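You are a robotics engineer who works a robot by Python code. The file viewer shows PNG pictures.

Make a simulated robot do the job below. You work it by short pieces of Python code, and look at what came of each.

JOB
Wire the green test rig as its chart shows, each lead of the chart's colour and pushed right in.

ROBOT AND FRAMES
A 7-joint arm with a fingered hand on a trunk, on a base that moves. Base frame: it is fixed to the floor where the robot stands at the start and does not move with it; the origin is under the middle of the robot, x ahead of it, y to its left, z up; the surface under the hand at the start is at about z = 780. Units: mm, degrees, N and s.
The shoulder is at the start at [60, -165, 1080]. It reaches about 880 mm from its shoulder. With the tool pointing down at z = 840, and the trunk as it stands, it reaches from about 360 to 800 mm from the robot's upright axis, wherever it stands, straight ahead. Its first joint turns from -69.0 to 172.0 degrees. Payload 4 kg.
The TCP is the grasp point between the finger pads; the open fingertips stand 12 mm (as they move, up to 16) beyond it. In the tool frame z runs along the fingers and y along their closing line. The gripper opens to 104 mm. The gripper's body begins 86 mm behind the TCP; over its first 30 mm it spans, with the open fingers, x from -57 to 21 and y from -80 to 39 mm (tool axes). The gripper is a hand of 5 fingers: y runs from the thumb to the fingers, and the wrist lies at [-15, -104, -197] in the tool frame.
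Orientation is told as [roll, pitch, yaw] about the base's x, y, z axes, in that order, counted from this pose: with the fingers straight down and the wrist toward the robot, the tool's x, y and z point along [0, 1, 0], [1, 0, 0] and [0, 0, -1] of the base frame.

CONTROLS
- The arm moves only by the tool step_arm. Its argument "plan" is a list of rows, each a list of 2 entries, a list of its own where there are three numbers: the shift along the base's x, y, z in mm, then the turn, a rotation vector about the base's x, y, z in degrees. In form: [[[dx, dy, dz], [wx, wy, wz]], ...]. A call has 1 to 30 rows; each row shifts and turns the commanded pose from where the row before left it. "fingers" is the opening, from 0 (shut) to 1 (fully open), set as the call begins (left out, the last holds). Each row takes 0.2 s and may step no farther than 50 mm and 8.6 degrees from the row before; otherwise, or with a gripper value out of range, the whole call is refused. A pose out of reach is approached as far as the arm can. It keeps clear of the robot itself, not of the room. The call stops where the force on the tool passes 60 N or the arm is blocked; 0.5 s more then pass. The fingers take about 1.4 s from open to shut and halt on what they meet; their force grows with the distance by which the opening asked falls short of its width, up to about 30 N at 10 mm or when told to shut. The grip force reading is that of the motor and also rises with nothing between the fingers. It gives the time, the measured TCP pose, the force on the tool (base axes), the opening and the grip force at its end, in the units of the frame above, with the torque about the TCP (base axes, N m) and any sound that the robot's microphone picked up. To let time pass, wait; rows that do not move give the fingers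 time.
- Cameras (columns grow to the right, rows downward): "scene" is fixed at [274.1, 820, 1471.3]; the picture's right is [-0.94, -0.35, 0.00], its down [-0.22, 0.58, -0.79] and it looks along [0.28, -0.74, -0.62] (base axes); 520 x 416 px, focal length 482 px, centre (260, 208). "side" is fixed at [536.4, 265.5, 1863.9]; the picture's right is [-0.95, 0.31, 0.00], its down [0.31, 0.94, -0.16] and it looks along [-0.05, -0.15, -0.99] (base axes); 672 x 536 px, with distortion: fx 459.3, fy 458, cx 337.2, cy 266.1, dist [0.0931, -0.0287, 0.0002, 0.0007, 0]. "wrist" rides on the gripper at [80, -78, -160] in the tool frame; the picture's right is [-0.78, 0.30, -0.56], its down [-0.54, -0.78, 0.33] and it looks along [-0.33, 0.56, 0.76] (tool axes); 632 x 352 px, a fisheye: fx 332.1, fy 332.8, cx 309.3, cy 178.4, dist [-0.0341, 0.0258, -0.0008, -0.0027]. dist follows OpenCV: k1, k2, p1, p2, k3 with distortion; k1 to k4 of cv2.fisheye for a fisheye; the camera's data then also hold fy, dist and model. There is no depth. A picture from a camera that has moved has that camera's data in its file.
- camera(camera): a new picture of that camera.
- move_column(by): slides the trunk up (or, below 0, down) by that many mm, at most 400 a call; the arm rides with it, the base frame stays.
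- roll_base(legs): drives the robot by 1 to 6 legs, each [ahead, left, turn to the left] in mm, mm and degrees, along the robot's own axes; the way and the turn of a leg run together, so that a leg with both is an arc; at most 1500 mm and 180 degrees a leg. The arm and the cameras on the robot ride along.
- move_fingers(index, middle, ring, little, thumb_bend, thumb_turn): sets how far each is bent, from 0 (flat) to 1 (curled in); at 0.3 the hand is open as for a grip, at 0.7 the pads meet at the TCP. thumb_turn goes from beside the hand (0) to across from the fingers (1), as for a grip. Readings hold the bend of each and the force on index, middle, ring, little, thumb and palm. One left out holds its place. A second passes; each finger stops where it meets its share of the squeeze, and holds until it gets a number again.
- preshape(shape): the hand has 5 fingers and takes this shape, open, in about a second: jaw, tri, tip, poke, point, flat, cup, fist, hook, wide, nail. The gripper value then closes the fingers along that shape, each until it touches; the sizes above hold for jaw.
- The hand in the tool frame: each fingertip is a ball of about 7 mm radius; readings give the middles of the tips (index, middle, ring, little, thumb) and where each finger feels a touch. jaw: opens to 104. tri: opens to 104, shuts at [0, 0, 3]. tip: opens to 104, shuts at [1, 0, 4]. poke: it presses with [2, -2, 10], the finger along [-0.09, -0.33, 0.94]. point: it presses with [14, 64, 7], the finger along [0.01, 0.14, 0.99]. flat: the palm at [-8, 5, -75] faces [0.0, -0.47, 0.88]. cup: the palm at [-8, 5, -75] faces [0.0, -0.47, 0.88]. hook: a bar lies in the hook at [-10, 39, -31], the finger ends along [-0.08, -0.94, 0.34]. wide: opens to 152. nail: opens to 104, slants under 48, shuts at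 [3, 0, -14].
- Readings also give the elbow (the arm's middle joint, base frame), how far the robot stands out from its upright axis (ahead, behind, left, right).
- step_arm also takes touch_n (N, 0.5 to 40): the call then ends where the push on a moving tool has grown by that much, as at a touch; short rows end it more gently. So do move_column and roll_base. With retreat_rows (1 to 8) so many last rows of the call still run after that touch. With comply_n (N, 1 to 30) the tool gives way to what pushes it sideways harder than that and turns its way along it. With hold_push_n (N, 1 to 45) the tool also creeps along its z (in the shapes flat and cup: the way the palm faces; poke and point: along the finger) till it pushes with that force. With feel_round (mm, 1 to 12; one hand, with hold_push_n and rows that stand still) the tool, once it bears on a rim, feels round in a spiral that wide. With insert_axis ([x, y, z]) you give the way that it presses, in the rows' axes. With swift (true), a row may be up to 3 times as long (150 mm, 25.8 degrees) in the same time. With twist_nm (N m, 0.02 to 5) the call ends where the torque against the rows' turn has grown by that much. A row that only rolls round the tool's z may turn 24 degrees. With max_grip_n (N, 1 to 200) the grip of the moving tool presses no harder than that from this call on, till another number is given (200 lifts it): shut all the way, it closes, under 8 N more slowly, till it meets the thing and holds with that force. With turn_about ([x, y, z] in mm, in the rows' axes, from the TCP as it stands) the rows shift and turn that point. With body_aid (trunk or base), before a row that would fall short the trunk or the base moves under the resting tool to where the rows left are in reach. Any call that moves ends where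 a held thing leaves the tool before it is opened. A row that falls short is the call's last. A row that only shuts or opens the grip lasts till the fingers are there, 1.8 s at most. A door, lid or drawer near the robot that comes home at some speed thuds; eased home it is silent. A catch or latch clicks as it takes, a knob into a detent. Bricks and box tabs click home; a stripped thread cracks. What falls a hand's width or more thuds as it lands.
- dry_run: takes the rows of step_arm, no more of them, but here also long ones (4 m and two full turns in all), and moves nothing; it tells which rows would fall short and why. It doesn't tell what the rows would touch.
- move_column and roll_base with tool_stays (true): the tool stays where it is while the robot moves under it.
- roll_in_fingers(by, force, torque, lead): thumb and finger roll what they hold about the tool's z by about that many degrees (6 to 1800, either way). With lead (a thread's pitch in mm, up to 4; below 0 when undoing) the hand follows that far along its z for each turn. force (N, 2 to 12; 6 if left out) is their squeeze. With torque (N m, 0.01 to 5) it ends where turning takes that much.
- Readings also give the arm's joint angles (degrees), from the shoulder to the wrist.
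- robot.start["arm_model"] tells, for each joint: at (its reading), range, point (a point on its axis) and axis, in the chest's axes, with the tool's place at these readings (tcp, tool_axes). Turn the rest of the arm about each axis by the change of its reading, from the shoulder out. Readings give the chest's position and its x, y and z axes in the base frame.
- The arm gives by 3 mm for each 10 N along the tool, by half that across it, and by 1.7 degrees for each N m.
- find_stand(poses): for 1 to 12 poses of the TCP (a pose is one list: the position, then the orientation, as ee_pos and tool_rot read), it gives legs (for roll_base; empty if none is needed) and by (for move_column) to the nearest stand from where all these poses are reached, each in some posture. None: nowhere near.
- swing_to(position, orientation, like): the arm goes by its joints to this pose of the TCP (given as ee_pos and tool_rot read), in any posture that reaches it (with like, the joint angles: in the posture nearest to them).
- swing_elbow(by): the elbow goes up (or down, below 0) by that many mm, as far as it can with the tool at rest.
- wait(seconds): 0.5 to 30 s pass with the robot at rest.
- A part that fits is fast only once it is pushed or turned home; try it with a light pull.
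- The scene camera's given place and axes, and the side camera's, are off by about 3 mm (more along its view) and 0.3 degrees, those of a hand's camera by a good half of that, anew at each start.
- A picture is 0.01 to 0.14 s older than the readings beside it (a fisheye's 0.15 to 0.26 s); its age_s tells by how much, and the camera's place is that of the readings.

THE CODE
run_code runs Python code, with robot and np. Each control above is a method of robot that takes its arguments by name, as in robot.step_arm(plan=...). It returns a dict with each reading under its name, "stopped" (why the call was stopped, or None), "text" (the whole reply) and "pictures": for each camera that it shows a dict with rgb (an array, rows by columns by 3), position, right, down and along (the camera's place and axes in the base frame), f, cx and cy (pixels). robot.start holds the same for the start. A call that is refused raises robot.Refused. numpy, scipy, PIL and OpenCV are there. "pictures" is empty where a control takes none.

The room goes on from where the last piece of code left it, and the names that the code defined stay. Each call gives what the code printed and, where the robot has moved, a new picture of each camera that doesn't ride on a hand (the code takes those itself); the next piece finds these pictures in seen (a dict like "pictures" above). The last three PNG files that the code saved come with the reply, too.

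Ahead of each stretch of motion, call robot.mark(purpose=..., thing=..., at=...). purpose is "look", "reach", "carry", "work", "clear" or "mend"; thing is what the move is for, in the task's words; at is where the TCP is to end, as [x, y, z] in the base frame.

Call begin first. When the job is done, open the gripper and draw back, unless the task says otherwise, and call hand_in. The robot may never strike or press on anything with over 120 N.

Request:
begin()

```text
The code runs in /workdir/runs/start0.
time: 0.0
ee_pos: [371.1, 158.2, 1086.2]
tool_rot: [0.0, 0.1, 0.0]
wrist_force: [0.1, -0.2, 0.1]
wrist_torque: [0.03, -0.05, 0.0]
finger_gap: 103.4
grasp_force: 0.1
shape: jaw
bend: [0.3, 0.3, 0.3, 0.3, 0.3, 0.97]
finger forces: [0.0, 0.1, 0.0, 0.0, 0.0, 0.1]
fingertips: [[6.0, 58.0, 3.5], [-11.1, 59.3, 4.1], [-28.0, 59.2, -0.3], [-43.2, 57.1, -19.0], [0.0, -58.7, 2.4]]
joint angles: [116.7, 2.2, -74.0, 107.8, 84.6, -107.8, 103.3]
elbow: [360.4, -159.1, 1235.0]
trunk travel left (down, up): [-575.0, 335.0]
robot x, y, heading: [-2.6, 2.2, 0.2]
stands out: [446.0, 240.0, 240.0, 240.0]
chest position: [2.5, -1.3, 1079.3]
chest axes: [[1.0, 0.0, -0.0023], [0.0, 1.0, 0.0006], [0.0023, -0.0006, 1.0]]
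at 0 s; pictures: scene, side
```

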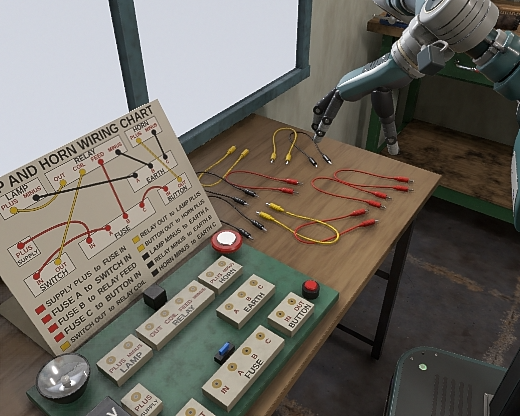

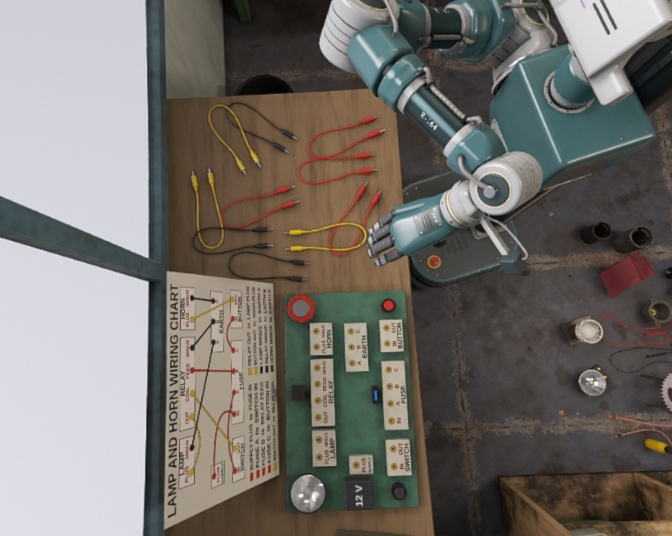

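```python
import os
from PIL import Image
print(robot.start.keys())
print({k:v for k,v in robot.start.items() if k not in ('pictures','text')})
for k,p in robot.start['pictures'].items():
    print(k,{a:b for a,b in p.items() if a!='rgb'})
def save(img,name,scale=1,box=None):
    im=Image.fromarray(img)
    if box: im=im.crop(box)
    im=im.resize((int(im.width*scale),int(im.height*scale)),Image.LANCZOS)
    im.save(name)
sc=robot.camera(camera='scene'); sd=robot.camera(camera='side'); wr=robot.camera(camera='wrist')
print(sc.keys()); print(wr['pictures']['wrist'].keys())
save(sc['pictures']['scene']['rgb'],'a.png',5,(0,90,250,370))
save(sd['pictures']['side']['rgb'],'b.png',4,(155,260,445,536))
save(wr['pictures']['wrist']['rgb'],'c.png',2)
print(os.getcwd())
```

```text
dict_keys(['stopped', 'text', 'time', 'ee_pos', 'tool_rot', 'wrist_force', 'wrist_torque', 'finger_gap', 'grasp_force', 'shape', 'bend', 'finger forces', 'fingertips', 'joint angles', 'elbow', 'trunk travel left (down, up)', 'robot x, y, heading', 'stands out', 'chest position', 'chest axes', 'pictures', 'arm_model'])
{'stopped': None, 'time': 0.0, 'ee_pos': [371.1, 158.2, 1086.2], 'tool_rot': [0.0, 0.1, 0.0], 'wrist_force': [0.1, -0.2, 0.1], 'wrist_torque': [0.03, -0.05, 0.0], 'finger_gap': 103.4, 'grasp_force': 0.1, 'shape': 'jaw', 'bend': [0.3, 0.3, 0.3, 0.3, 0.3, 0.97], 'finger forces': [0.0, 0.1, 0.0, 0.0, 0.0, 0.1], 'fingertips': [[6.0, 58.0, 3.5], [-11.1, 59.3, 4.1], [-28.0, 59.2, -0.3], [-43.2, 57.1, -19.0], [0.0, -58.7, 2.4]], 'joint angles': [116.7, 2.2, -74.0, 107.8, 84.6, -107.8, 103.3], 'elbow': [360.4, -159.1, 1235.0], 'trunk travel left (down, up)': [-575.0, 335.0], 'robot x, y, heading': [-2.6, 2.2, 0.2], 'stands out': [446.0, 240.0, 240.0, 240.0], 'chest position': [2.5, -1.3, 1079.3],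 'chest axes': [[1.0, 0.0, -0.0023], [0.0, 1.0, 0.0006], [0.0023, -0.0006, 1.0]], 'arm_model': {'at': [116.72, 2.25, -74.03, 107.83, 84.56, -107.76, 103.29], 'range': [[-66.0, 170.0], [-23.0, 147.0], [-147.0, 147.0], [2.0, 144.0], [-164.0, 164.0], [-115.0, 115.0], [-172.0, 172.0]], 'point': [[57.6, -94.4, 0.1], [57.6, -164.4, 0.1], [148.5, -168.4, 46.2], [358.9, -158.4, 158.8], [338.5, -58.4, 180.4], [260.3, 143.2, 204.6], [293.6, 143.3, 160.8]], 'axis': [[0.0, -1.0, 0.0006], [0.4517, -0.0005, -0.8922], [0.8915, -0.039, 0.4513], [-0.4439, -0.2744, 0.853], [-0.3592, 0.9266, 0.1111], [0.7751, 0.2299, 0.5885], [0.6046, 0.0006, -0.7966]], 'slides': [False, False, False, False, False, False, False], 'tcp': [365.4, 158.4, 7.7], 'tool_axes': [[-0.0004, 1.0, 0.0005], [1.0, 0.0004, 0.0035], [0.0035, 0.0005, -1.0]]}}
scene {'position': array([ 274.1,  820. , 1471.3]), 'right': array([-0.9365, -0.3507,  0.    ]), 'down': array([-0.2159,  0.5765, -0.7881]), 'along': array([ 0.2764, -0.738 , -0.6156]), 'f': 482.4, 'cx': 260.0, 'cy': 208.0, 'age_s': 0.114}
wrist {'position': array([ 292.3,  237.2, 1245.5]), 'right': array([ 0.297 , -0.7772,  0.5548]), 'down': array([-0.7774, -0.5341, -0.3322]), 'along': array([ 0.5545, -0.3326, -0.7628]), 'f': 332.1, 'cx': 309.3, 'cy': 178.4, 'fy': 332.8, 'dist': array([-0.0341,  0.0258, -0.0008, -0.0027]), 'model': 'fisheye', 'age_s': 0.239}
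side {'position': array([ 536.4,  265.5, 1863.9]), 'right': array([-0.9493,  0.3144,  0.    ]), 'down': array([ 0.3105,  0.9374, -0.158 ]), 'along': array([-0.0497, -0.15  , -0.9874]), 'f': 459.3, 'cx': 337.2, 'cy': 266.1, 'fy': 458.0, 'dist': array([ 0.0931, -0.0287,  0.0002,  0.0007,  0.    ]), 'model': 'radial', 'age_s': 0.128}
dict_keys(['stopped', 'text', 'taken', 'pictures'])
dict_keys(['position', 'right', 'down', 'along', 'f', 'cx', 'cy', 'fy', 'dist', 'model', 'age_s', 'rgb'])
/workdir/runs/start0
at 0 s; pictures: a.png, b.png, c.png
```

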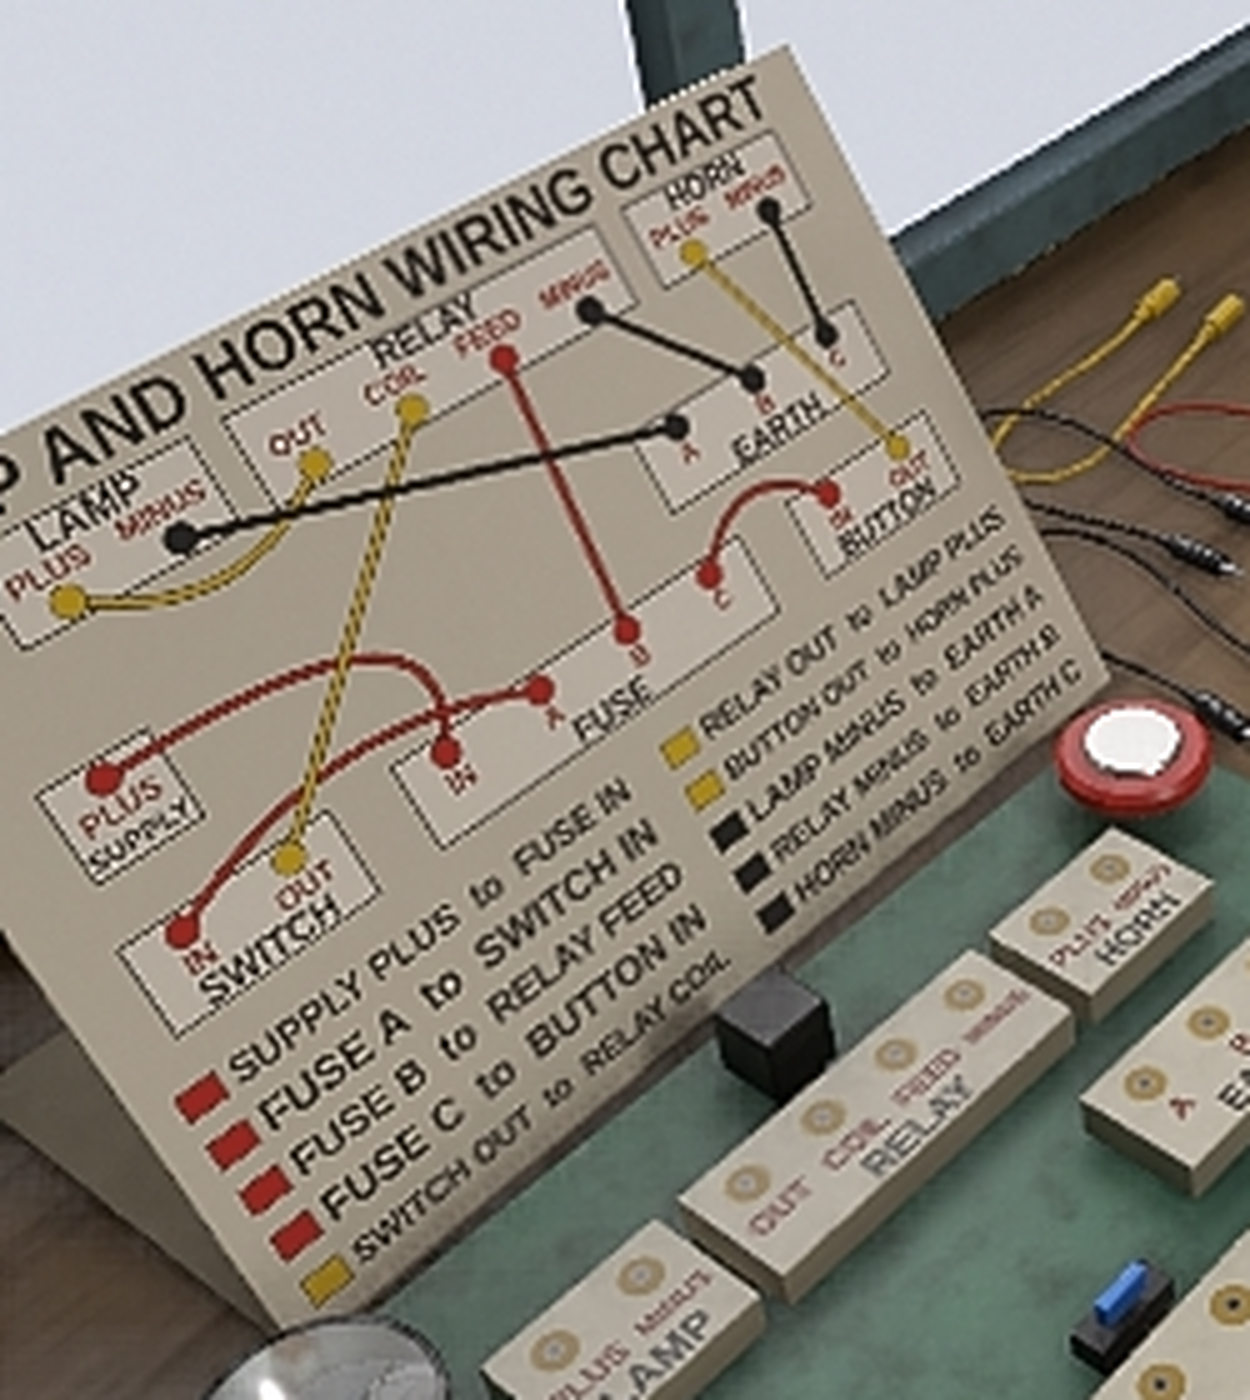

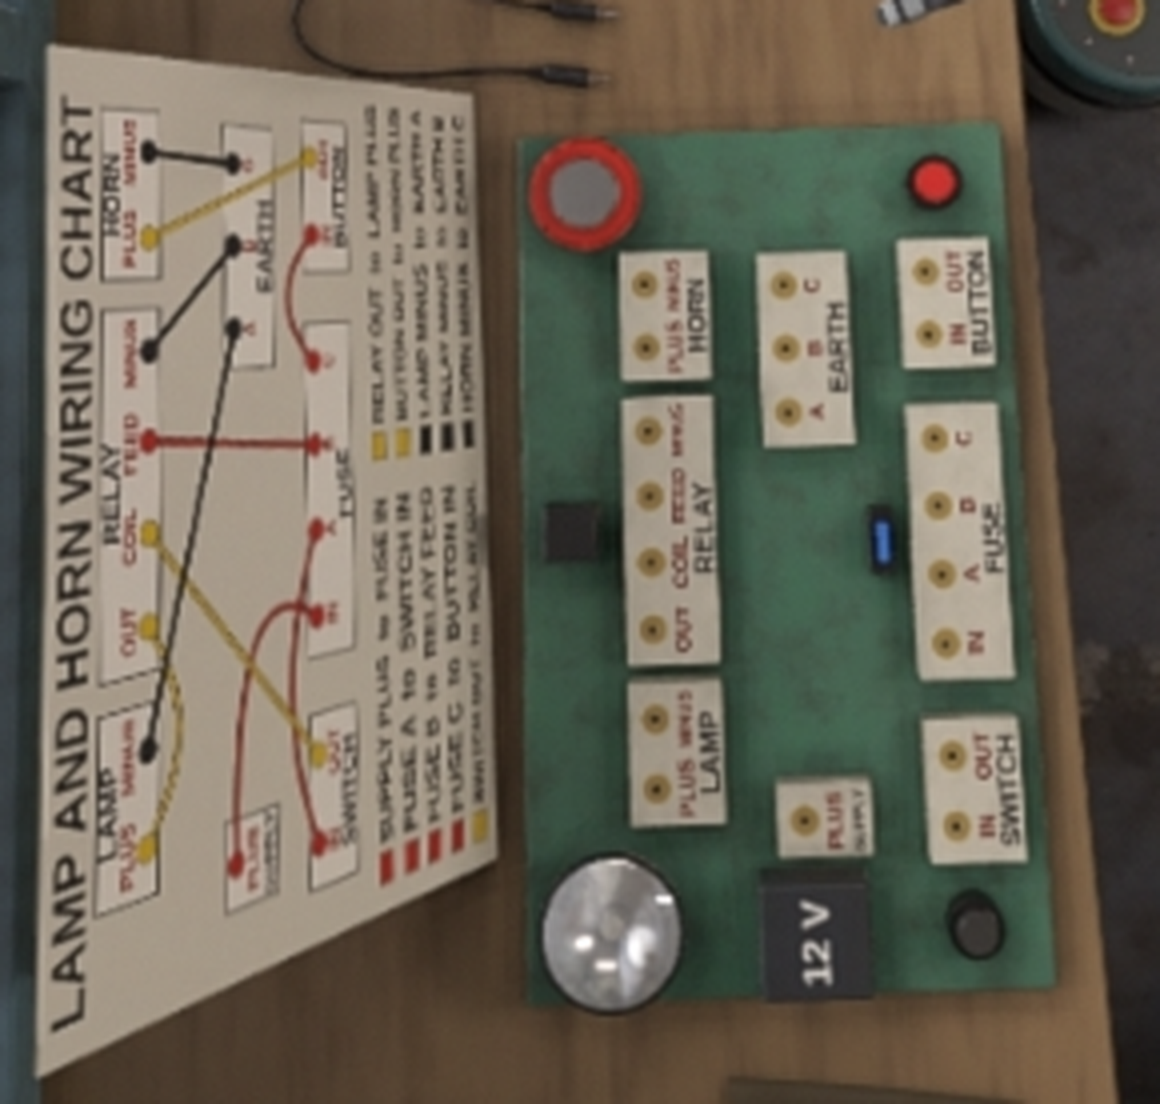

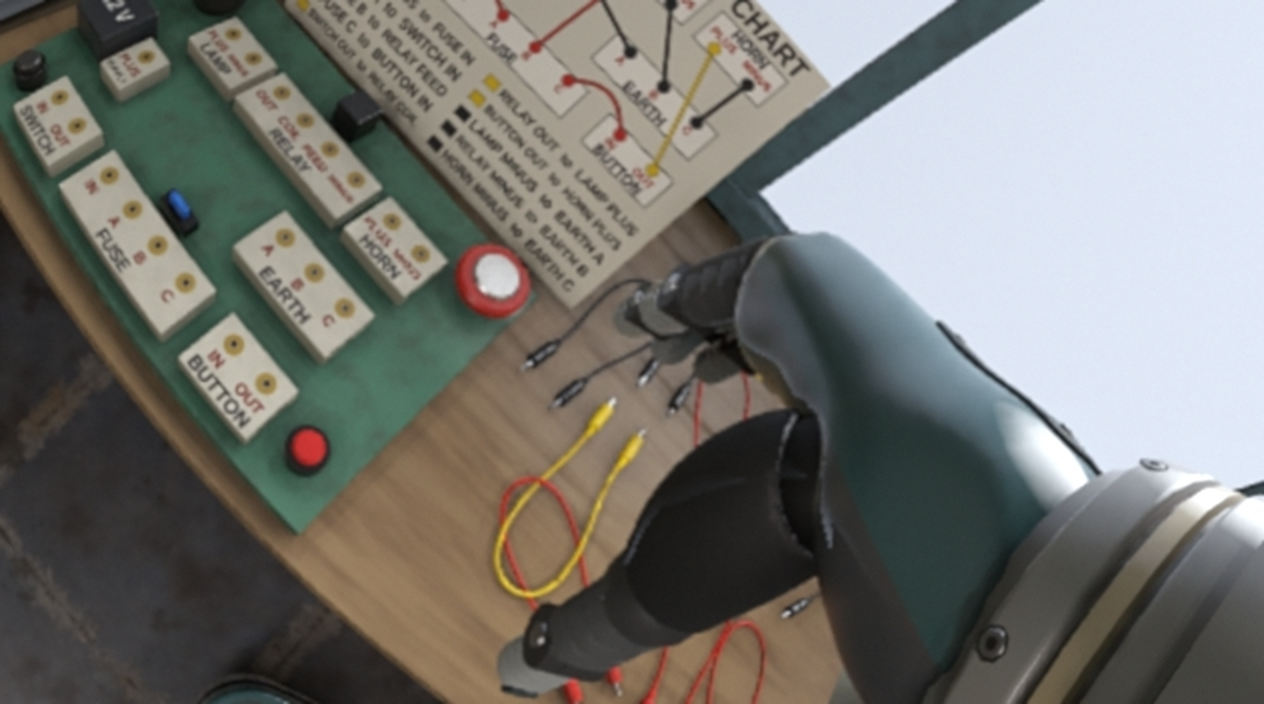

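```python
import cv2
def avgpic(cam,n=6):
    ps=[robot.camera(camera=cam)['pictures'][cam] for i in range(n)]
    p=dict(ps[-1]); p['rgb']=np.mean([q['rgb'].astype(float) for q in ps],0).round().astype(np.uint8)
    print(cam,'diff',np.abs(ps[0]['rgb'].astype(float)-ps[-1]['rgb']).mean())
    return p
SC0=avgpic('scene'); SD0=avgpic('side'); WR0=avgpic('wrist')
save(SD0['rgb'],'a.png',5.5,(175,85,410,295))
save(SC0['rgb'],'b.png',5.5,(180,105,440,265))
print(robot.start['text'])
```

```text
scene diff 0.8009122287968442
side diff 0.8092322983297797
wrist diff 8.982621907364788
time: 0.0
ee_pos: [371.1, 158.2, 1086.2]
tool_rot: [0.0, 0.1, 0.0]
wrist_force: [0.1, -0.2, 0.1]
wrist_torque: [0.03, -0.05, 0.0]
finger_gap: 103.4
grasp_force: 0.1
shape: jaw
bend: [0.3, 0.3, 0.3, 0.3, 0.3, 0.97]
finger forces: [0.0, 0.1, 0.0, 0.0, 0.0, 0.1]
fingertips: [[6.0, 58.0, 3.5], [-11.1, 59.3, 4.1], [-28.0, 59.2, -0.3], [-43.2, 57.1, -19.0], [0.0, -58.7, 2.4]]
joint angles: [116.7, 2.2, -74.0, 107.8, 84.6, -107.8, 103.3]
elbow: [360.4, -159.1, 1235.0]
trunk travel left (down, up): [-575.0, 335.0]
robot x, y, heading: [-2.6, 2.2, 0.2]
stands out: [446.0, 240.0, 240.0, 240.0]
chest position: [2.5, -1.3, 1079.3]
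chest axes: [[1.0, 0.0, -0.0023], [0.0, 1.0, 0.0006], [0.0023, -0.0006, 1.0]]
at 0 s; pictures: a.png, b.png
```

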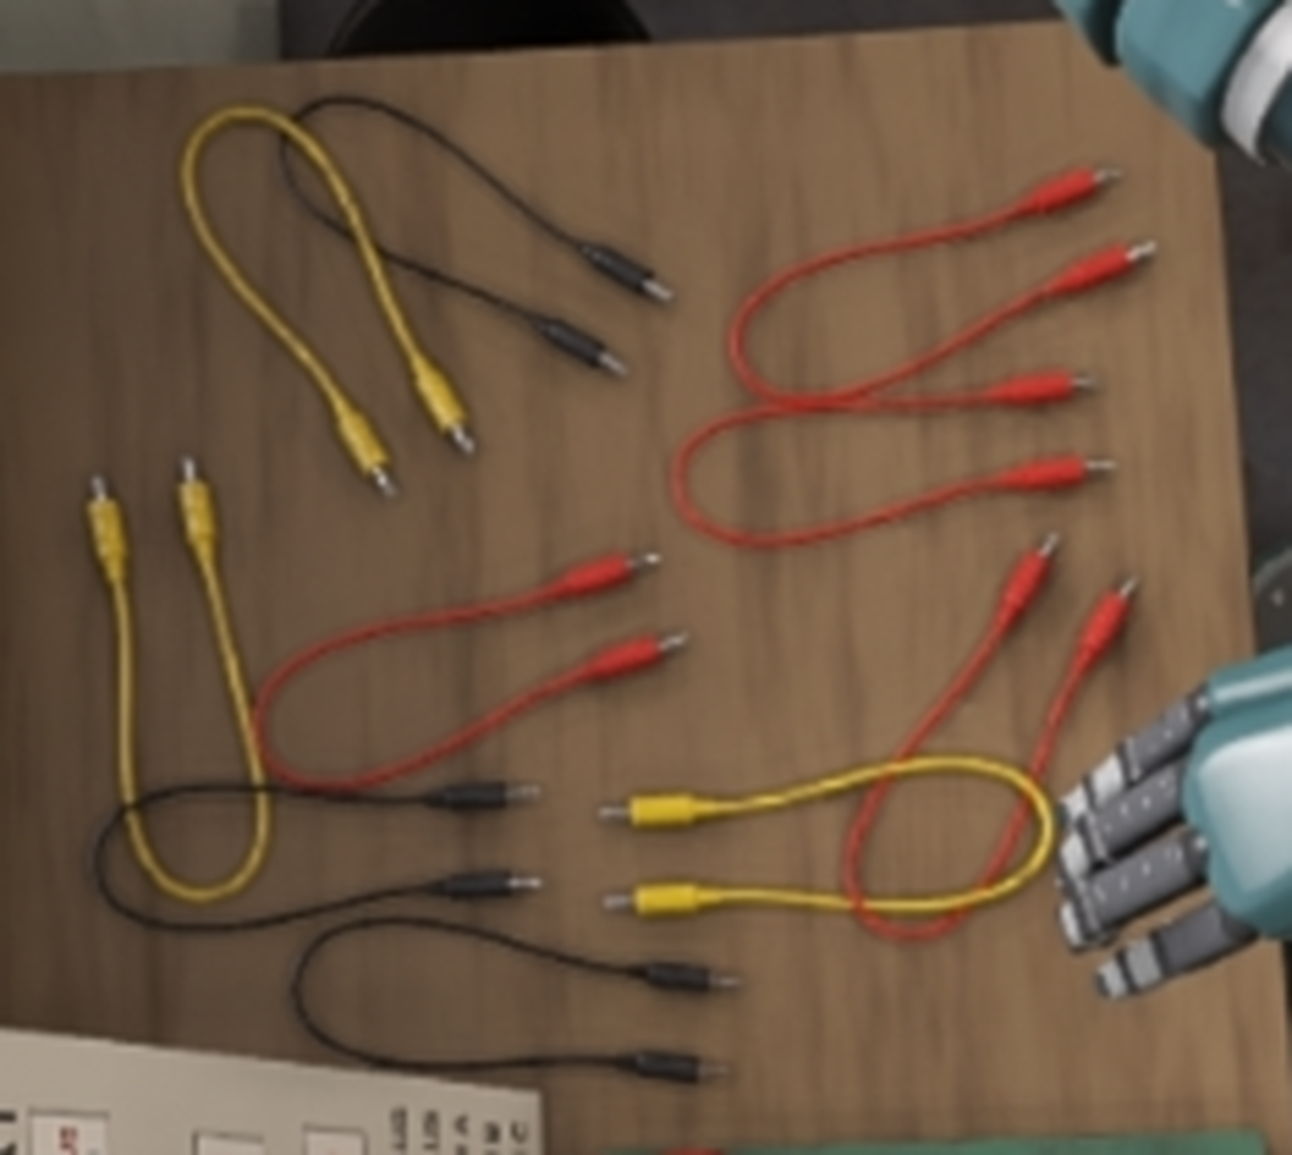

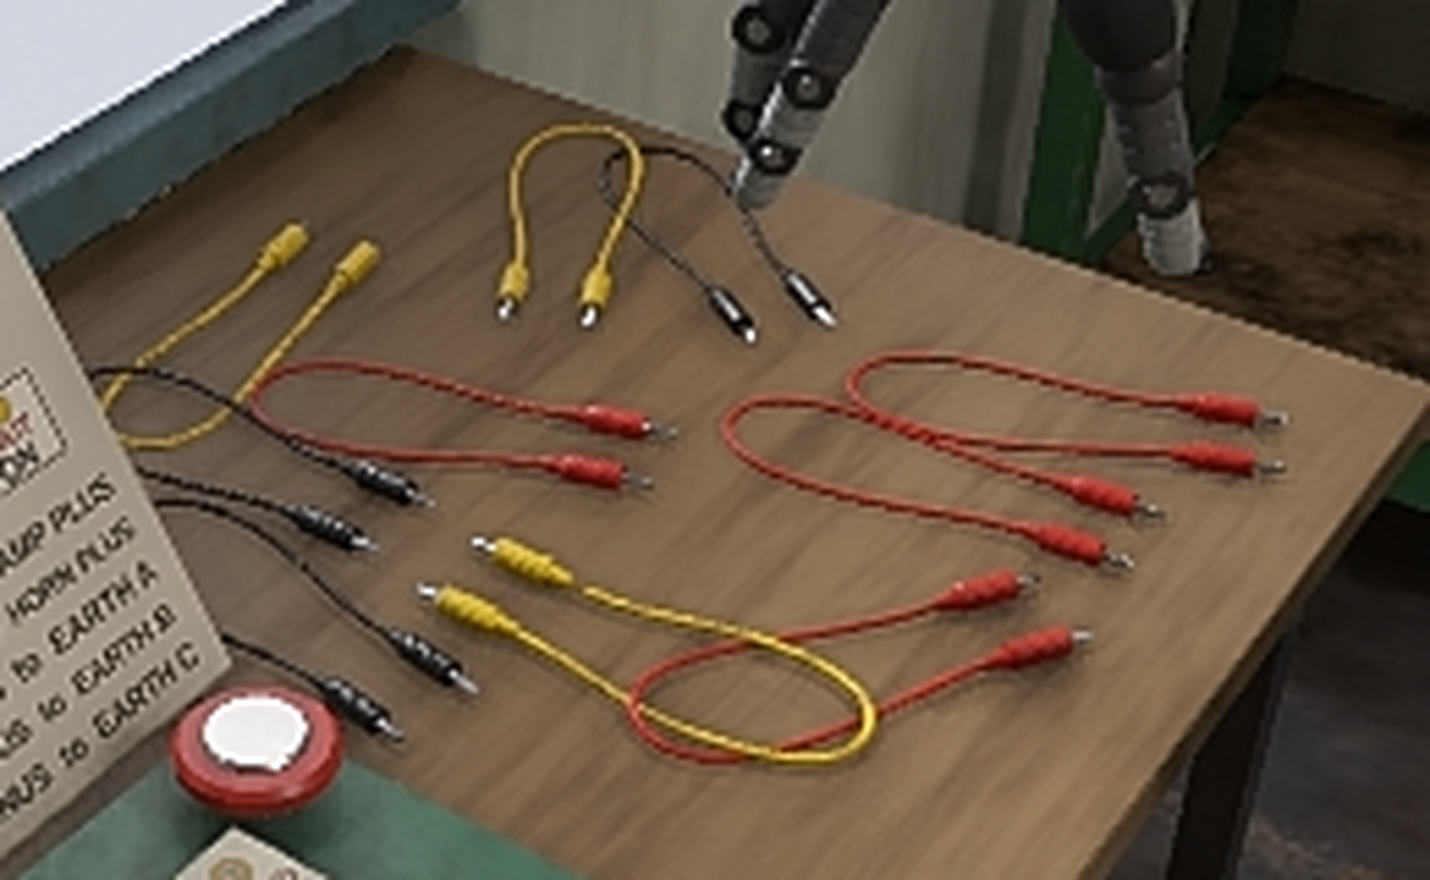

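```python
from scipy.spatial.transform import Rotation as Rot
from scipy.optimize import least_squares
np.set_printoptions(precision=2,suppress=True,linewidth=150)
def camR(p):
    R=np.array([p['right'],p['down'],p['along']],float)
    U,S,Vt=np.linalg.svd(R); return U@Vt
def proj(p,X):
    X=np.atleast_2d(np.array(X,float)); c=(X-p['position'])@camR(p).T
    fx=p['f']; fy=p.get('fy',fx); m=p.get('model')
    if m=='fisheye':
        r=np.hypot(c[:,0],c[:,1]); th=np.arctan2(r,c[:,2]); k=p['dist']
        td=th*(1+k[0]*th**2+k[1]*th**4+k[2]*th**6+k[3]*th**8)
        x=c[:,0]/np.maximum(r,1e-9)*td; y=c[:,1]/np.maximum(r,1e-9)*td
    else:
        x=c[:,0]/c[:,2]; y=c[:,1]/c[:,2]
        if m=='radial':
            k1,k2,p1,p2,k3=p['dist']; r2=x*x+y*y; d=1+k1*r2+k2*r2**2+k3*r2**3
            x,y=x*d+2*p1*x*y+p2*(r2+2*x*x), y*d+p1*(r2+2*y*y)+2*p2*x*y
    return np.stack([fx*x+p['cx'],fy*y+p['cy']],1)
def ray(p,uv):
    uv=np.atleast_2d(np.array(uv,float)); fx=p['f']; fy=p.get('fy',fx); m=p.get('model')
    x=(uv[:,0]-p['cx'])/fx; y=(uv[:,1]-p['cy'])/fy
    if m=='fisheye':
        td=np.hypot(x,y); th=td.copy(); k=p['dist']
        for i in range(20): th=td/(1+k[0]*th**2+k[1]*th**4+k[2]*th**6+k[3]*th**8)
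        c=np.stack([np.sin(th)*x/np.maximum(td,1e-9),np.sin(th)*y/np.maximum(td,1e-9),np.cos(th)],1)
    else:
        if m=='radial':
            k1,k2,p1,p2,k3=p['dist']; x0,y0=x.copy(),y.copy()
            for i in range(20):
                r2=x*x+y*y; d=1+k1*r2+k2*r2**2+k3*r2**3
                x,y=(x0-(2*p1*x*y+p2*(r2+2*x*x)))/d,(y0-(p1*(r2+2*y*y)+2*p2*x*y))/d
        c=np.stack([x,y,np.ones_like(x)],1); c/=np.linalg.norm(c,axis=1)[:,None]
    return c@camR(p)
def onz(p,uv,z):
    d=ray(p,uv); t=(z-p['position'][2])/d[:,2]; return p['position']+d*t[:,None]
def tri(obs):
    A=np.zeros((3,3)); b=np.zeros(3); L=[]
    for p,uv in obs:
        d=ray(p,uv)[0]; M=np.eye(3)-np.outer(d,d); A+=M; b+=M@p['position']; L.append((M,p['position']))
    X=np.linalg.solve(A,b); return X,[float(np.linalg.norm(M@(X-o))) for M,o in L]
# pixel coords: index convention (pixel centre = integer)
def unc(pt,scale,box): return np.array([(pt[0]+.5)/scale-.5+box[0],(pt[1]+.5)/scale-.5+box[1]])
sdS={'HORN_MINUS':(644,284),'HORN_PLUS':(646,347),'RELAY_MINUS':(648,431),'RELAY_FEED':(650,496),'RELAY_COIL':(651,562),'RELAY_OUT':(653,630),'LAMP_MINUS':(655,719),'LAMP_PLUS':(657,790),
'EARTH_C':(783,285),'EARTH_B':(786,348),'EARTH_A':(789,412),'SUPPLY_PLUS':(804,821),'BUTTON_OUT':(925,271),'BUTTON_IN':(929,334),'FUSE_C':(934,438),'FUSE_B':(938,505),'FUSE_A':(942,574),'FUSE_IN':(946,643),'SWITCH_OUT':(952,755),'SWITCH_IN':(956,827)}
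wrS={'HORN_MINUS':(422,254),'HORN_PLUS':(391,220),'RELAY_MINUS':(355,178),'RELAY_FEED':(328,148),'RELAY_COIL':(303,119),'RELAY_OUT':(280,93),'LAMP_MINUS':(252,58),'LAMP_PLUS':(234,35),
'EARTH_C':(346,309),'EARTH_B':(315,272),'EARTH_A':(285,237),'SUPPLY_PLUS':(146,57),'BUTTON_OUT':(267,383),'BUTTON_IN':(234,344),'FUSE_C':(186,282),'FUSE_B':(158,245),'FUSE_A':(133,209),'FUSE_IN':(109,175),'SWITCH_OUT':(77,125),'SWITCH_IN':(60,97)}
for k in sdS:
    X,e=tri([(SD0,unc(sdS[k],4,(155,260))),(WR0,unc(wrS[k],2,(0,0)))])
    print(k,X,np.round(e,1),proj(SC0,X))
save(SC0['rgb'],'a.png',5,(90,240,330,416))
save(WR0['rgb'],'b.png',5,(0,0,280,250))
```

```text
HORN_MINUS [576.08 232.99 820.88] [1.5 1.5] [[219.53 265.32]]
HORN_PLUS [585.42 267.24 821.62] [2.4 2.4] [[207.29 276.06]]
RELAY_MINUS [598.08 310.8  822.64] [2.3 2.3] [[190.36 290.4 ]]
RELAY_FEED [607.5  344.24 822.22] [2.4 2.4] [[176.8  302.59]]
RELAY_COIL [617.46 377.5  821.85] [2.5 2.5] [[162.29 315.25]]
RELAY_OUT [627.52 410.85 819.71] [1.8 1.8] [[147.06 329.29]]
LAMP_MINUS [640.08 453.89 821.35] [1.8 1.8] [[125.98 346.9 ]]
LAMP_PLUS [650.65 486.73 819.82] [0.3 0.3] [[108.58 362.14]]
EARTH_C [502.14 257.76 820.81] [1.2 1.2] [[251.01 284.48]]
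EARTH_B [511.58 291.28 822.86] [1.4 1.4] [[239.15 295.42]]
EARTH_A [520.99 324.8  823.  ] [1.5 1.5] [[226.67 307.7 ]]
SUPPLY_PLUS [580.88 526.02 820.77] [1. 1.] [[133.46 398.26]]
BUTTON_OUT [424.16 275.51 824.14] [1.5 1.5] [[288.9  301.83]]
BUTTON_IN [433.54 308.75 824.41] [1.4 1.4] [[277.65 314.32]]
FUSE_C [449.66 362.36 824.22] [1.1 1.1] [[257.6  336.02]]
FUSE_B [459.45 396.48 823.76] [1.1 1.1] [[244.16 351.08]]
FUSE_A [469.67 430.75 823.56] [0.7 0.7] [[229.6  366.95]]
FUSE_IN [479.41 465.   823.6 ] [1. 1.] [[214.44 383.79]]
SWITCH_OUT [495.49 518.84 823.4 ] [0.9 0.9] [[188.09 412.45]]
SWITCH_IN [505.76 552.77 821.95] [0.4 0.4] [[170.07 432.54]]
at 0 s; pictures: a.png, b.png
```

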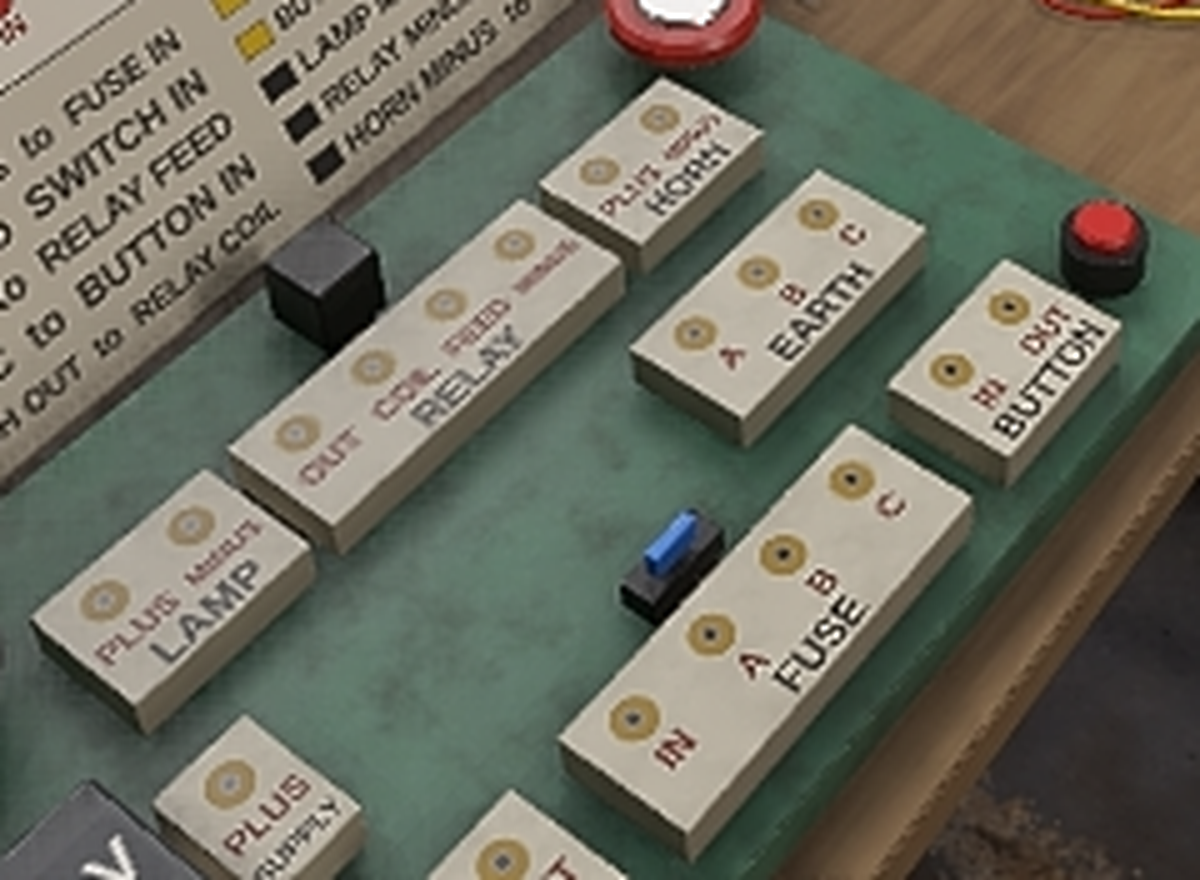

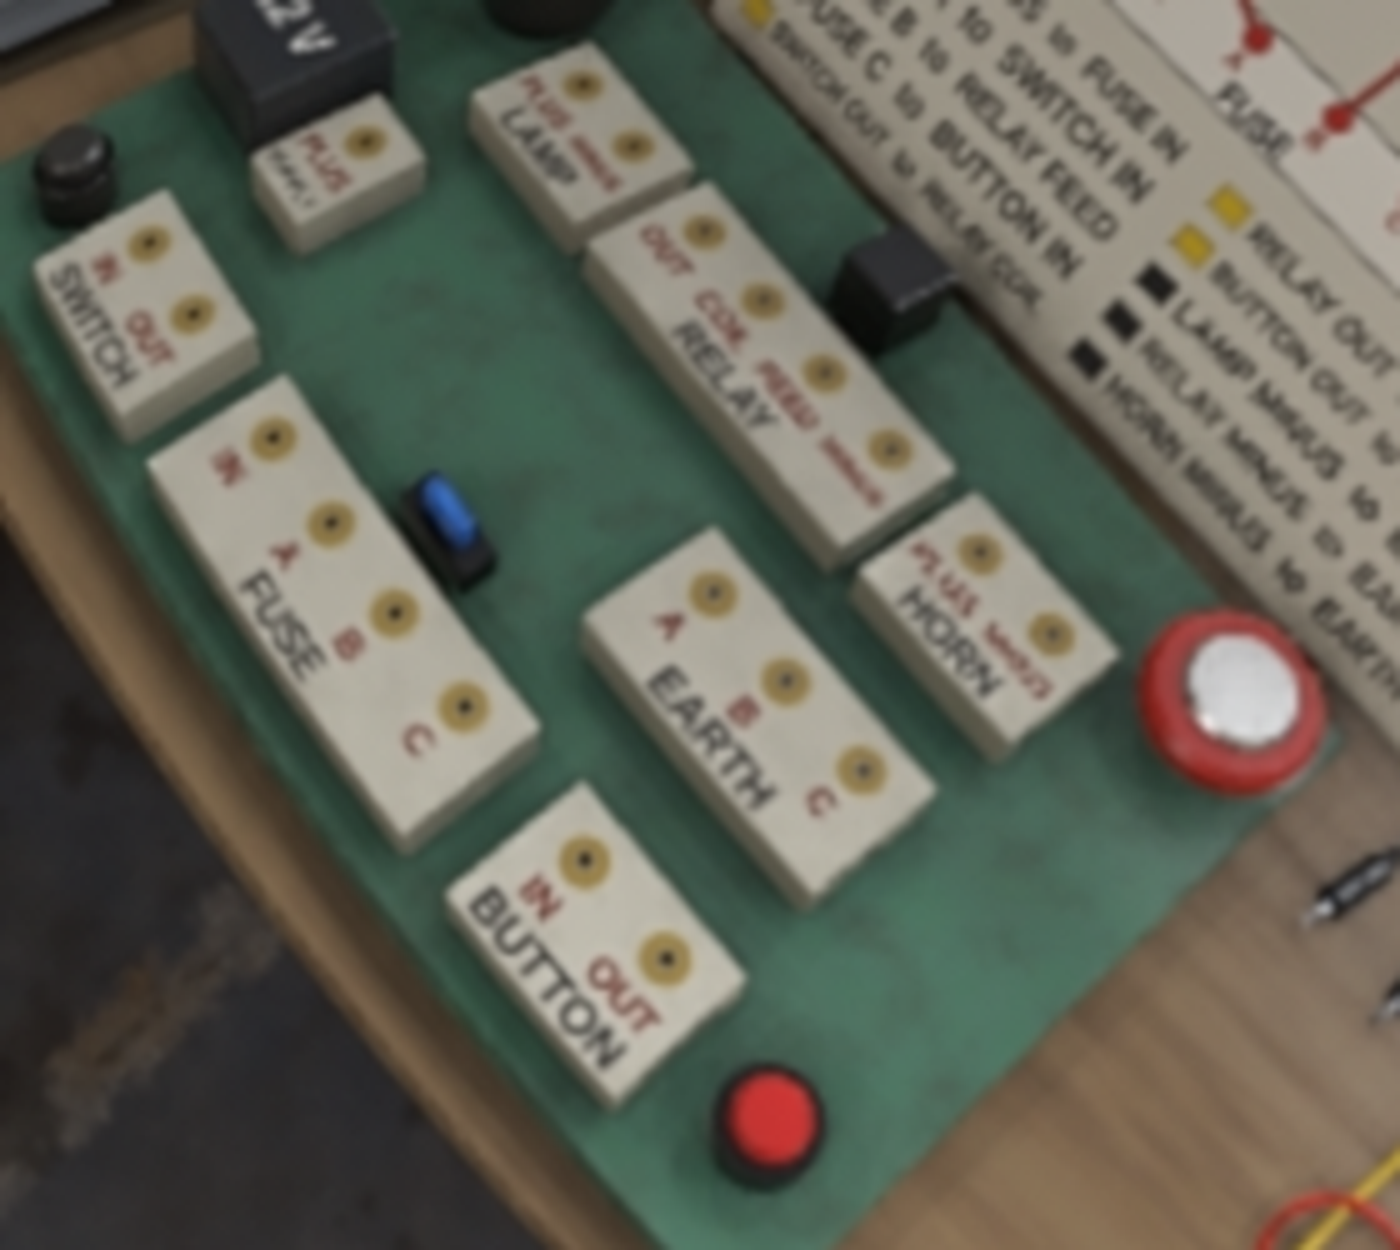

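```python
from scipy import ndimage as ndi
def ringcentre(p,X,rad=8.0,it=4):
    # centroid of the brass ring (b* channel above the block's), on the socket plane
    lab=cv2.cvtColor(p['rgb'],cv2.COLOR_RGB2LAB).astype(float)
    ch=lab[...,2]-0.8*np.abs(lab[...,1]-128-3)
    X=np.array(X,float); g=np.arange(-12,12.01,0.5); gx,gy=np.meshgrid(g,g); rr=np.hypot(gx,gy)
    for i in range(it):
        P=np.stack([X[0]+gx.ravel(),X[1]+gy.ravel(),np.full(gx.size,X[2])],1); uv=proj(p,P)
        v=ndi.map_coordinates(ch,[uv[:,1],uv[:,0]],order=1,mode='nearest').reshape(gx.shape)
        bg=np.median(v[(rr>10)&(rr<12)]); top=np.percentile(v[rr<rad],85)
        w=np.clip((v-bg)/(top-bg+1e-6)-0.3,0,0.4)*(rr<11)
        X[0]+=(w*gx).sum()/w.sum(); X[1]+=(w*gy).sum()/w.sum()
    return proj(p,X)[0],X
names=list(sdS)
S0={k:tri([(SD0,unc(sdS[k],4,(155,260))),(WR0,unc(wrS[k],2,(0,0)))])[0] for k in names}
OBS={'side':{},'wrist':{},'scene':{}}
for k in names:
    for cn,p,uv in (('side',SD0,unc(sdS[k],4,(155,260))),('wrist',WR0,unc(wrS[k],2,(0,0))),('scene',SC0,proj(SC0,S0[k])[0]+[2,-2])):
        if cn=='scene' and uv[1]>408: continue
        u,X=ringcentre(p,onz(p,uv,822)[0],it=6); OBS[cn][k]=u
        print(k,cn,u-uv,X,end=' | ')
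    print()
def adj(p,v):
    q=dict(p); R=Rot.from_rotvec(np.radians(v[3:6])).as_matrix()
    q['position']=p['position']+v[:3]
    for a in ('right','down','along'): q[a]=R@p[a]
    return q
C0={'side':SD0,'wrist':WR0,'scene':SC0}
def res(v):
    r=[]
    P={k:np.r_[v[19+2*i:21+2*i],v[18]] for i,k in enumerate(names)}
    for j,cn in enumerate(C0):
        q=adj(C0[cn],v[6*j:6*j+6]); s=0.6 if cn=='wrist' else 1
        r+=list(v[6*j:6*j+3]/(2.5*s))+list(v[6*j+3:6*j+6]/(0.25*s))
        for k,u in OBS[cn].items(): r+=list((proj(q,P[k])[0]-u)/0.2)
    return np.array(r)
v0=np.r_[np.zeros(18),822,np.concatenate([S0[k][:2] for k in names])]
so=least_squares(res,v0); v=so.x
print(v[:18].reshape(3,6),v[18],np.sqrt(np.mean(so.fun**2)))
SK={k:np.r_[v[19+2*i:21+2*i],v[18]] for i,k in enumerate(names)}
ADJ={cn:v[6*j:6*j+6] for j,cn in enumerate(C0)}
e=SK['LAMP_PLUS']-SK['HORN_MINUS']; e/=np.linalg.norm(e); print('row dir',e,np.degrees(np.arctan2(e[0],e[1])))
n=np.array([e[1],-e[0],0])
for k in names: print(k,SK[k],np.round([(SK[k]-SK['HORN_MINUS'])@e,(SK[k]-SK['HORN_MINUS'])@n],1))
```

```text
HORN_MINUS side [0.17 0.07] [575.8  231.77 822.  ] | HORN_MINUS wrist [-0.87 -0.32] [574.82 235.91 822.  ] | HORN_MINUS scene [0.1  0.02] [574.02 227.74 822.  ] | 
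HORN_PLUS side [ 0.08 -0.04] [585.5  264.86 822.  ] | HORN_PLUS wrist [0.37 0.64] [584.27 268.5  822.  ] | HORN_PLUS scene [ 0.24 -0.17] [583.73 261.06 822.  ] | 
RELAY_MINUS side [ 0.04 -0.01] [598.48 308.6  822.  ] | RELAY_MINUS wrist [0.21 0.73] [597.21 312.1  822.  ] | RELAY_MINUS scene [0.14 0.25] [596.71 305.18 822.  ] | 
RELAY_FEED side [-0.03 -0.05] [608.18 341.8  822.  ] | RELAY_FEED wrist [0.67 0.64] [606.83 345.06 822.  ] | RELAY_FEED scene [ 0.06 -0.01] [606.41 338.74 822.  ] | 
RELAY_COIL side [0.12 0.02] [617.99 375.2  822.  ] | RELAY_COIL wrist [0.73 0.64] [616.45 378.16 822.  ] | RELAY_COIL scene [ 0.12 -0.11] [616.28 372.31 822.  ] | 
RELAY_OUT side [ 0.05 -0.22] [627.72 408.45 822.  ] | RELAY_OUT wrist [ 0.64 -0.2 ] [626.28 411.11 822.  ] | RELAY_OUT scene [ 0.07 -0.95] [626.22 405.82 822.  ] | 
LAMP_MINUS side [0.05 0.04] [640.67 452.21 822.  ] | LAMP_MINUS wrist [0.4  0.12] [639.23 454.59 822.  ] | LAMP_MINUS scene [-0.13 -0.02] [639.02 449.9  822.  ] | 
LAMP_PLUS side [ 0.01 -0.42] [650.26 485.22 822.  ] | LAMP_PLUS wrist [-0.67 -0.51] [648.84 487.49 822.  ] | LAMP_PLUS scene [ 0.05 -0.34] [648.84 483.16 822.  ] | 
EARTH_C side [0.15 0.1 ] [502.07 256.85 822.  ] | EARTH_C wrist [-0.96 -0.53] [501.25 260.51 822.  ] | EARTH_C scene [0.22 0.12] [499.62 253.05 822.  ] | 
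EARTH_B side [0.   0.04] [511.85 290.01 822.  ] | EARTH_B wrist [-0.61  0.23] [510.92 293.28 822.  ] | EARTH_B scene [0.18 0.69] [509.44 286.37 822.  ] | 
EARTH_A side [-0.08 -0.07] [521.51 323.18 822.  ] | EARTH_A wrist [-0.11  0.21] [520.79 326.42 822.  ] | EARTH_A scene [0.08 0.61] [519.24 319.92 822.  ] | 
SUPPLY_PLUS side [ 0.21 -0.12] [580.86 524.79 822.  ] | SUPPLY_PLUS wrist [-0.18 -0.25] [579.82 526.77 822.  ] | SUPPLY_PLUS scene [0.18 0.19] [578.88 523.   822.  ] | 
BUTTON_OUT side [0.12 0.12] [424.09 274.38 822.  ] | BUTTON_OUT wrist [-0.67  0.13] [423.87 277.87 822.  ] | BUTTON_OUT scene [0.4  1.33] [421.18 270.77 822.  ] | 
BUTTON_IN side [-0.01 -0.06] [433.69 307.39 822.  ] | BUTTON_IN wrist [-0.27  0.26] [433.47 310.61 822.  ] | BUTTON_IN scene [0.25 1.37] [430.99 304.21 822.  ] | 
FUSE_C side [0.16 0.09] [449.69 361.79 822.  ] | FUSE_C wrist [-0.55  0.23] [449.33 364.54 822.  ] | FUSE_C scene [0.29 1.66] [447.   358.85 822.  ] | 
FUSE_B side [0.06 0.17] [459.84 396.11 822.  ] | FUSE_B wrist [-0.41 -0.01] [459.35 398.64 822.  ] | FUSE_B scene [0.05 1.52] [457.25 393.36 822.  ] | 
FUSE_A side [ 0.03 -0.17] [469.76 430.08 822.  ] | FUSE_A wrist [-0.51  0.17] [469.35 432.55 822.  ] | FUSE_A scene [0.28 1.55] [467.17 427.86 822.  ] | 
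FUSE_IN side [0.03 0.  ] [479.83 464.51 822.  ] | FUSE_IN wrist [-0.06  0.16] [479.39 466.62 822.  ] | FUSE_IN scene [0.15 1.51] [477.26 462.26 822.  ] | 
SWITCH_OUT side [0.13 0.12] [495.8 518.8 822. ] | SWITCH_OUT wrist [-0.25  0.2 ] [495.22 520.6  822.  ] | 
SWITCH_IN side [ 0.18 -0.3 ] [505.48 552.   822.  ] | SWITCH_IN wrist [-0.39  0.14] [504.92 553.44 822.  ] | 
[[-0.08  0.99 -0.4   0.1  -0.04  0.03]
 [-0.76 -0.89  1.13 -0.04  0.03  0.01]
 [ 2.2   1.5  -2.74  0.26 -0.01  0.12]] 818.6583900040347 0.25140574616650524
row dir [0.28 0.96 0.  ] 16.364951550911794
HORN_MINUS [576.65 234.68 818.66] [0. 0.]
HORN_PLUS [586.29 267.71 818.66] [34.4 -0.1]
RELAY_MINUS [599.27 311.66 818.66] [80.2  0. ]
RELAY_FEED [608.98 344.98 818.66] [114.9  -0.1]
RELAY_COIL [618.76 378.43 818.66] [149.8  -0.1]
RELAY_OUT [628.64 411.76 818.66] [184.6  -0. ]
LAMP_MINUS [641.57 455.65 818.66] [230.3   0. ]
LAMP_PLUS [651.28 488.83 818.66] [264.9   0. ]
EARTH_C [502.47 259.62 818.66] [  3.  -78.2]
EARTH_B [512.24 292.77 818.66] [ 37.6 -78.2]
EARTH_A [522.06 326.16 818.66] [ 72.4 -78.2]
SUPPLY_PLUS [581.52 528.43 818.66] [283.2 -78.1]
BUTTON_OUT [424.27 277.13 818.66] [  -2.2 -158.2]
BUTTON_IN [433.96 310.25 818.66] [  32.3 -158.2]
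FUSE_C [449.93 364.72 818.66] [  89.1 -158.2]
FUSE_B [460.08 399.14 818.66] [ 124.9 -158.2]
FUSE_A [470.06 433.37 818.66] [ 160.6 -158.3]
FUSE_IN [480.13 467.76 818.66] [ 196.4 -158.3]
SWITCH_OUT [496.17 522.32 818.66] [ 253.3 -158.3]
SWITCH_IN [505.93 555.57 818.66] [ 288.  -158.3]
at 0 s; pictures: none, as the robot has not moved
```

```python
SD=adj(SD0,ADJ['side']); SC=adj(SC0,ADJ['scene']); WR=adj(WR0,ADJ['wrist'])
from PIL import ImageDraw
def ortho(p,x0,x1,y0,y1,z,s=2.0,grid=50,name=None,marks=None):
    # picture: up = +x, left = +y
    H=int((x1-x0)*s); W=int((y1-y0)*s)
    xs=x1-(np.arange(H)+.5)/s; ys=y1-(np.arange(W)+.5)/s
    X,Y=np.meshgrid(xs,ys,indexing='ij')
    uv=proj(p,np.stack([X.ravel(),Y.ravel(),np.full(X.size,z)],1)).astype(np.float32)
    im=cv2.remap(p['rgb'],uv[:,0].reshape(H,W),uv[:,1].reshape(H,W),cv2.INTER_CUBIC)
    I=Image.fromarray(im); d=ImageDraw.Draw(I,'RGBA')
    if grid:
        for x in np.arange(np.ceil(x0/grid)*grid,x1,grid):
            d.line([(0,(x1-x)*s),(W,(x1-x)*s)],fill=(0,255,255,60)); d.text((2,(x1-x)*s),'%d'%x,fill=(0,255,255,255))
        for y in np.arange(np.ceil(y0/grid)*grid,y1,grid):
            d.line([((y1-y)*s,0),((y1-y)*s,H)],fill=(0,255,255,60)); d.text(((y1-y)*s+2,2),'%d'%y,fill=(0,255,255,255))
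    for m in (marks or []):
        u,w=(y1-m[1])*s,(x1-m[0])*s; d.ellipse([u-3,w-3,u+3,w+3],outline=(0,255,0,255))
    if name: I.save(name)
    return I
ortho(SD,250,850,-350,250,786,2.2,name='a.png')
ortho(SC,250,850,-350,250,786,2.2,name='b.png')
ortho(WR,380,620,20,220,786,6,grid=20,name='c.png')
box=(175,85)
pl={ # pin tip, cable end of the plug (side picture, enlarged 5.5)
'Y1a':((600,811),(718,809)),'Y1b':((605,902),(722,899)),
'K1a':((740,982),(628,971)),'K1b':((727,1073),(618,1063)),
'K2a':((541,793),(425,797)),'K2b':((543,882),(428,888)),
'R1a':((661,557),(548,589)),'R1b':((688,637),(578,675)),
'R2a':((1057,534),(1000,628)),'R2b':((1137,578),(1080,672)),
'R3a':((1097,382),(985,395)),'R3b':((1115,464),(998,479)),
'R4a':((1121,172),(1018,209)),'R4b':((1157,246),(1047,287)),
'K3a':((672,298),(582,248)),'K3b':((627,375),(530,318)),
'Y2a':((472,453),(417,360)),'Y2b':((394,497),(337,402)),
'Y3a':((97,477),(116,585)),'Y3b':((187,457),(208,565))}
PL={}
for k,(a,b) in pl.items():
    A=onz(SD,unc(a,5.5,box),786)[0]; B=onz(SD,unc(b,5.5,box),786)[0]; PL[k]=(A,B)
    print(k,A,B,round(np.linalg.norm(A-B),1),'pin heading',round(np.degrees(np.arctan2(*(A-B)[[1,0]])),1))
for k,a,b in (('Y1a',(662,810),(522,557)),('Y1b',(668,900),(468,607)),('R2a',(1026,582),(990,590)),('R2b',(1108,622),(1044,646)),('R3b',(1055,471),(1075,543)),('R4a',(1068,188),(1228,408)),('Y3b',(195,510),(358,260))):
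    print(k,tri([(SD,unc(a,5.5,box)),(SC,unc(b,5.5,(180,105)))]))
```

```text
Y1a [578.82 -14.41 786.  ] [529.7    0.83 786.  ] 51.4 pin heading -17.2
Y1b [588.83  24.98 786.  ] [540.26  39.61 786.  ] 50.7 pin heading -16.8
K1a [544.02  76.96 786.  ] [588.47  57.17 786.  ] 48.7 pin heading 156.0
K1b [561.42 113.05 786.  ] [604.53  94.21 786.  ] 47.0 pin heading 156.4
K2a [600.83 -30.13 786.  ] [649.22 -44.12 786.  ] 50.4 pin heading 163.9
K2b [611.7   8.1 786. ] [659.67  -4.89 786.  ] 49.7 pin heading 164.8
R1a [ 518.76 -116.04  786.  ] [ 570.54 -117.52  786.  ] 51.8 pin heading 178.4
R1b [518.55 -77.41 786.  ] [569.68 -75.97 786.  ] 51.2 pin heading -178.4
R2a [348.92 -71.07 786.  ] [386.63 -38.16 786.  ] 50.0 pin heading -138.9
R2b [321.92 -40.73 786.  ] [359.65  -8.06 786.  ] 49.9 pin heading -139.1
R3a [ 309.38 -132.17  786.  ] [ 358.71 -142.25  786.  ] 50.3 pin heading 168.5
R3b [314.11 -93.54 786.  ] [ 365.63 -103.41  786.  ] 52.5 pin heading 169.2
R4a [ 267.36 -222.24  786.  ] [ 316.91 -220.39  786.  ] 49.6 pin heading -177.9
R4b [ 263.35 -183.99  786.  ] [ 316.29 -181.41  786.  ] 53.0 pin heading -177.2
K3a [ 477.57 -229.24  786.  ] [ 508.78 -264.12  786.  ] 46.8 pin heading 131.8
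K3b [ 507.62 -201.11  786.  ] [ 540.75 -239.89  786.  ] 51.0 pin heading 130.5
Y2a [ 583.9  -187.74  786.  ] [ 594.38 -236.56  786.  ] 49.9 pin heading 102.1
Y2b [ 622.59 -178.88  786.  ] [ 633.75 -228.67  786.  ] 51.0 pin heading 102.6
Y3a [ 743.63 -227.4   786.  ] [ 749.45 -177.37  786.  ] 50.4 pin heading -96.6
Y3b [ 703.72 -224.34  786.  ] [ 708.95 -173.93  786.  ] 50.7 pin heading -95.9
Y1a (array([553.39,  -5.76, 787.85]), [0.4190704921823619, 0.4190704921821537])
Y1b (array([562.99,  33.28, 787.94]), [0.4333953753865593, 0.43339537538655465])
R2a (array([367.96, -55.1 , 785.06]), [0.9358221756955232, 0.9358221756955123])
R2b (array([340.05, -25.88, 786.14]), [0.5798165247548529, 0.5798165247547472])
R3b (array([340.11, -99.23, 785.25]), [0.17943114645299665, 0.17943114645287656])
R4a (array([ 292.72, -222.67,  785.68]), [0.39158172616447295, 0.3915817261645947])
Y3b (array([ 706.59, -199.33,  787.64]), [0.44552359601406466, 0.44552359601420827])
at 0 s; pictures: a.png, b.png, c.png
```

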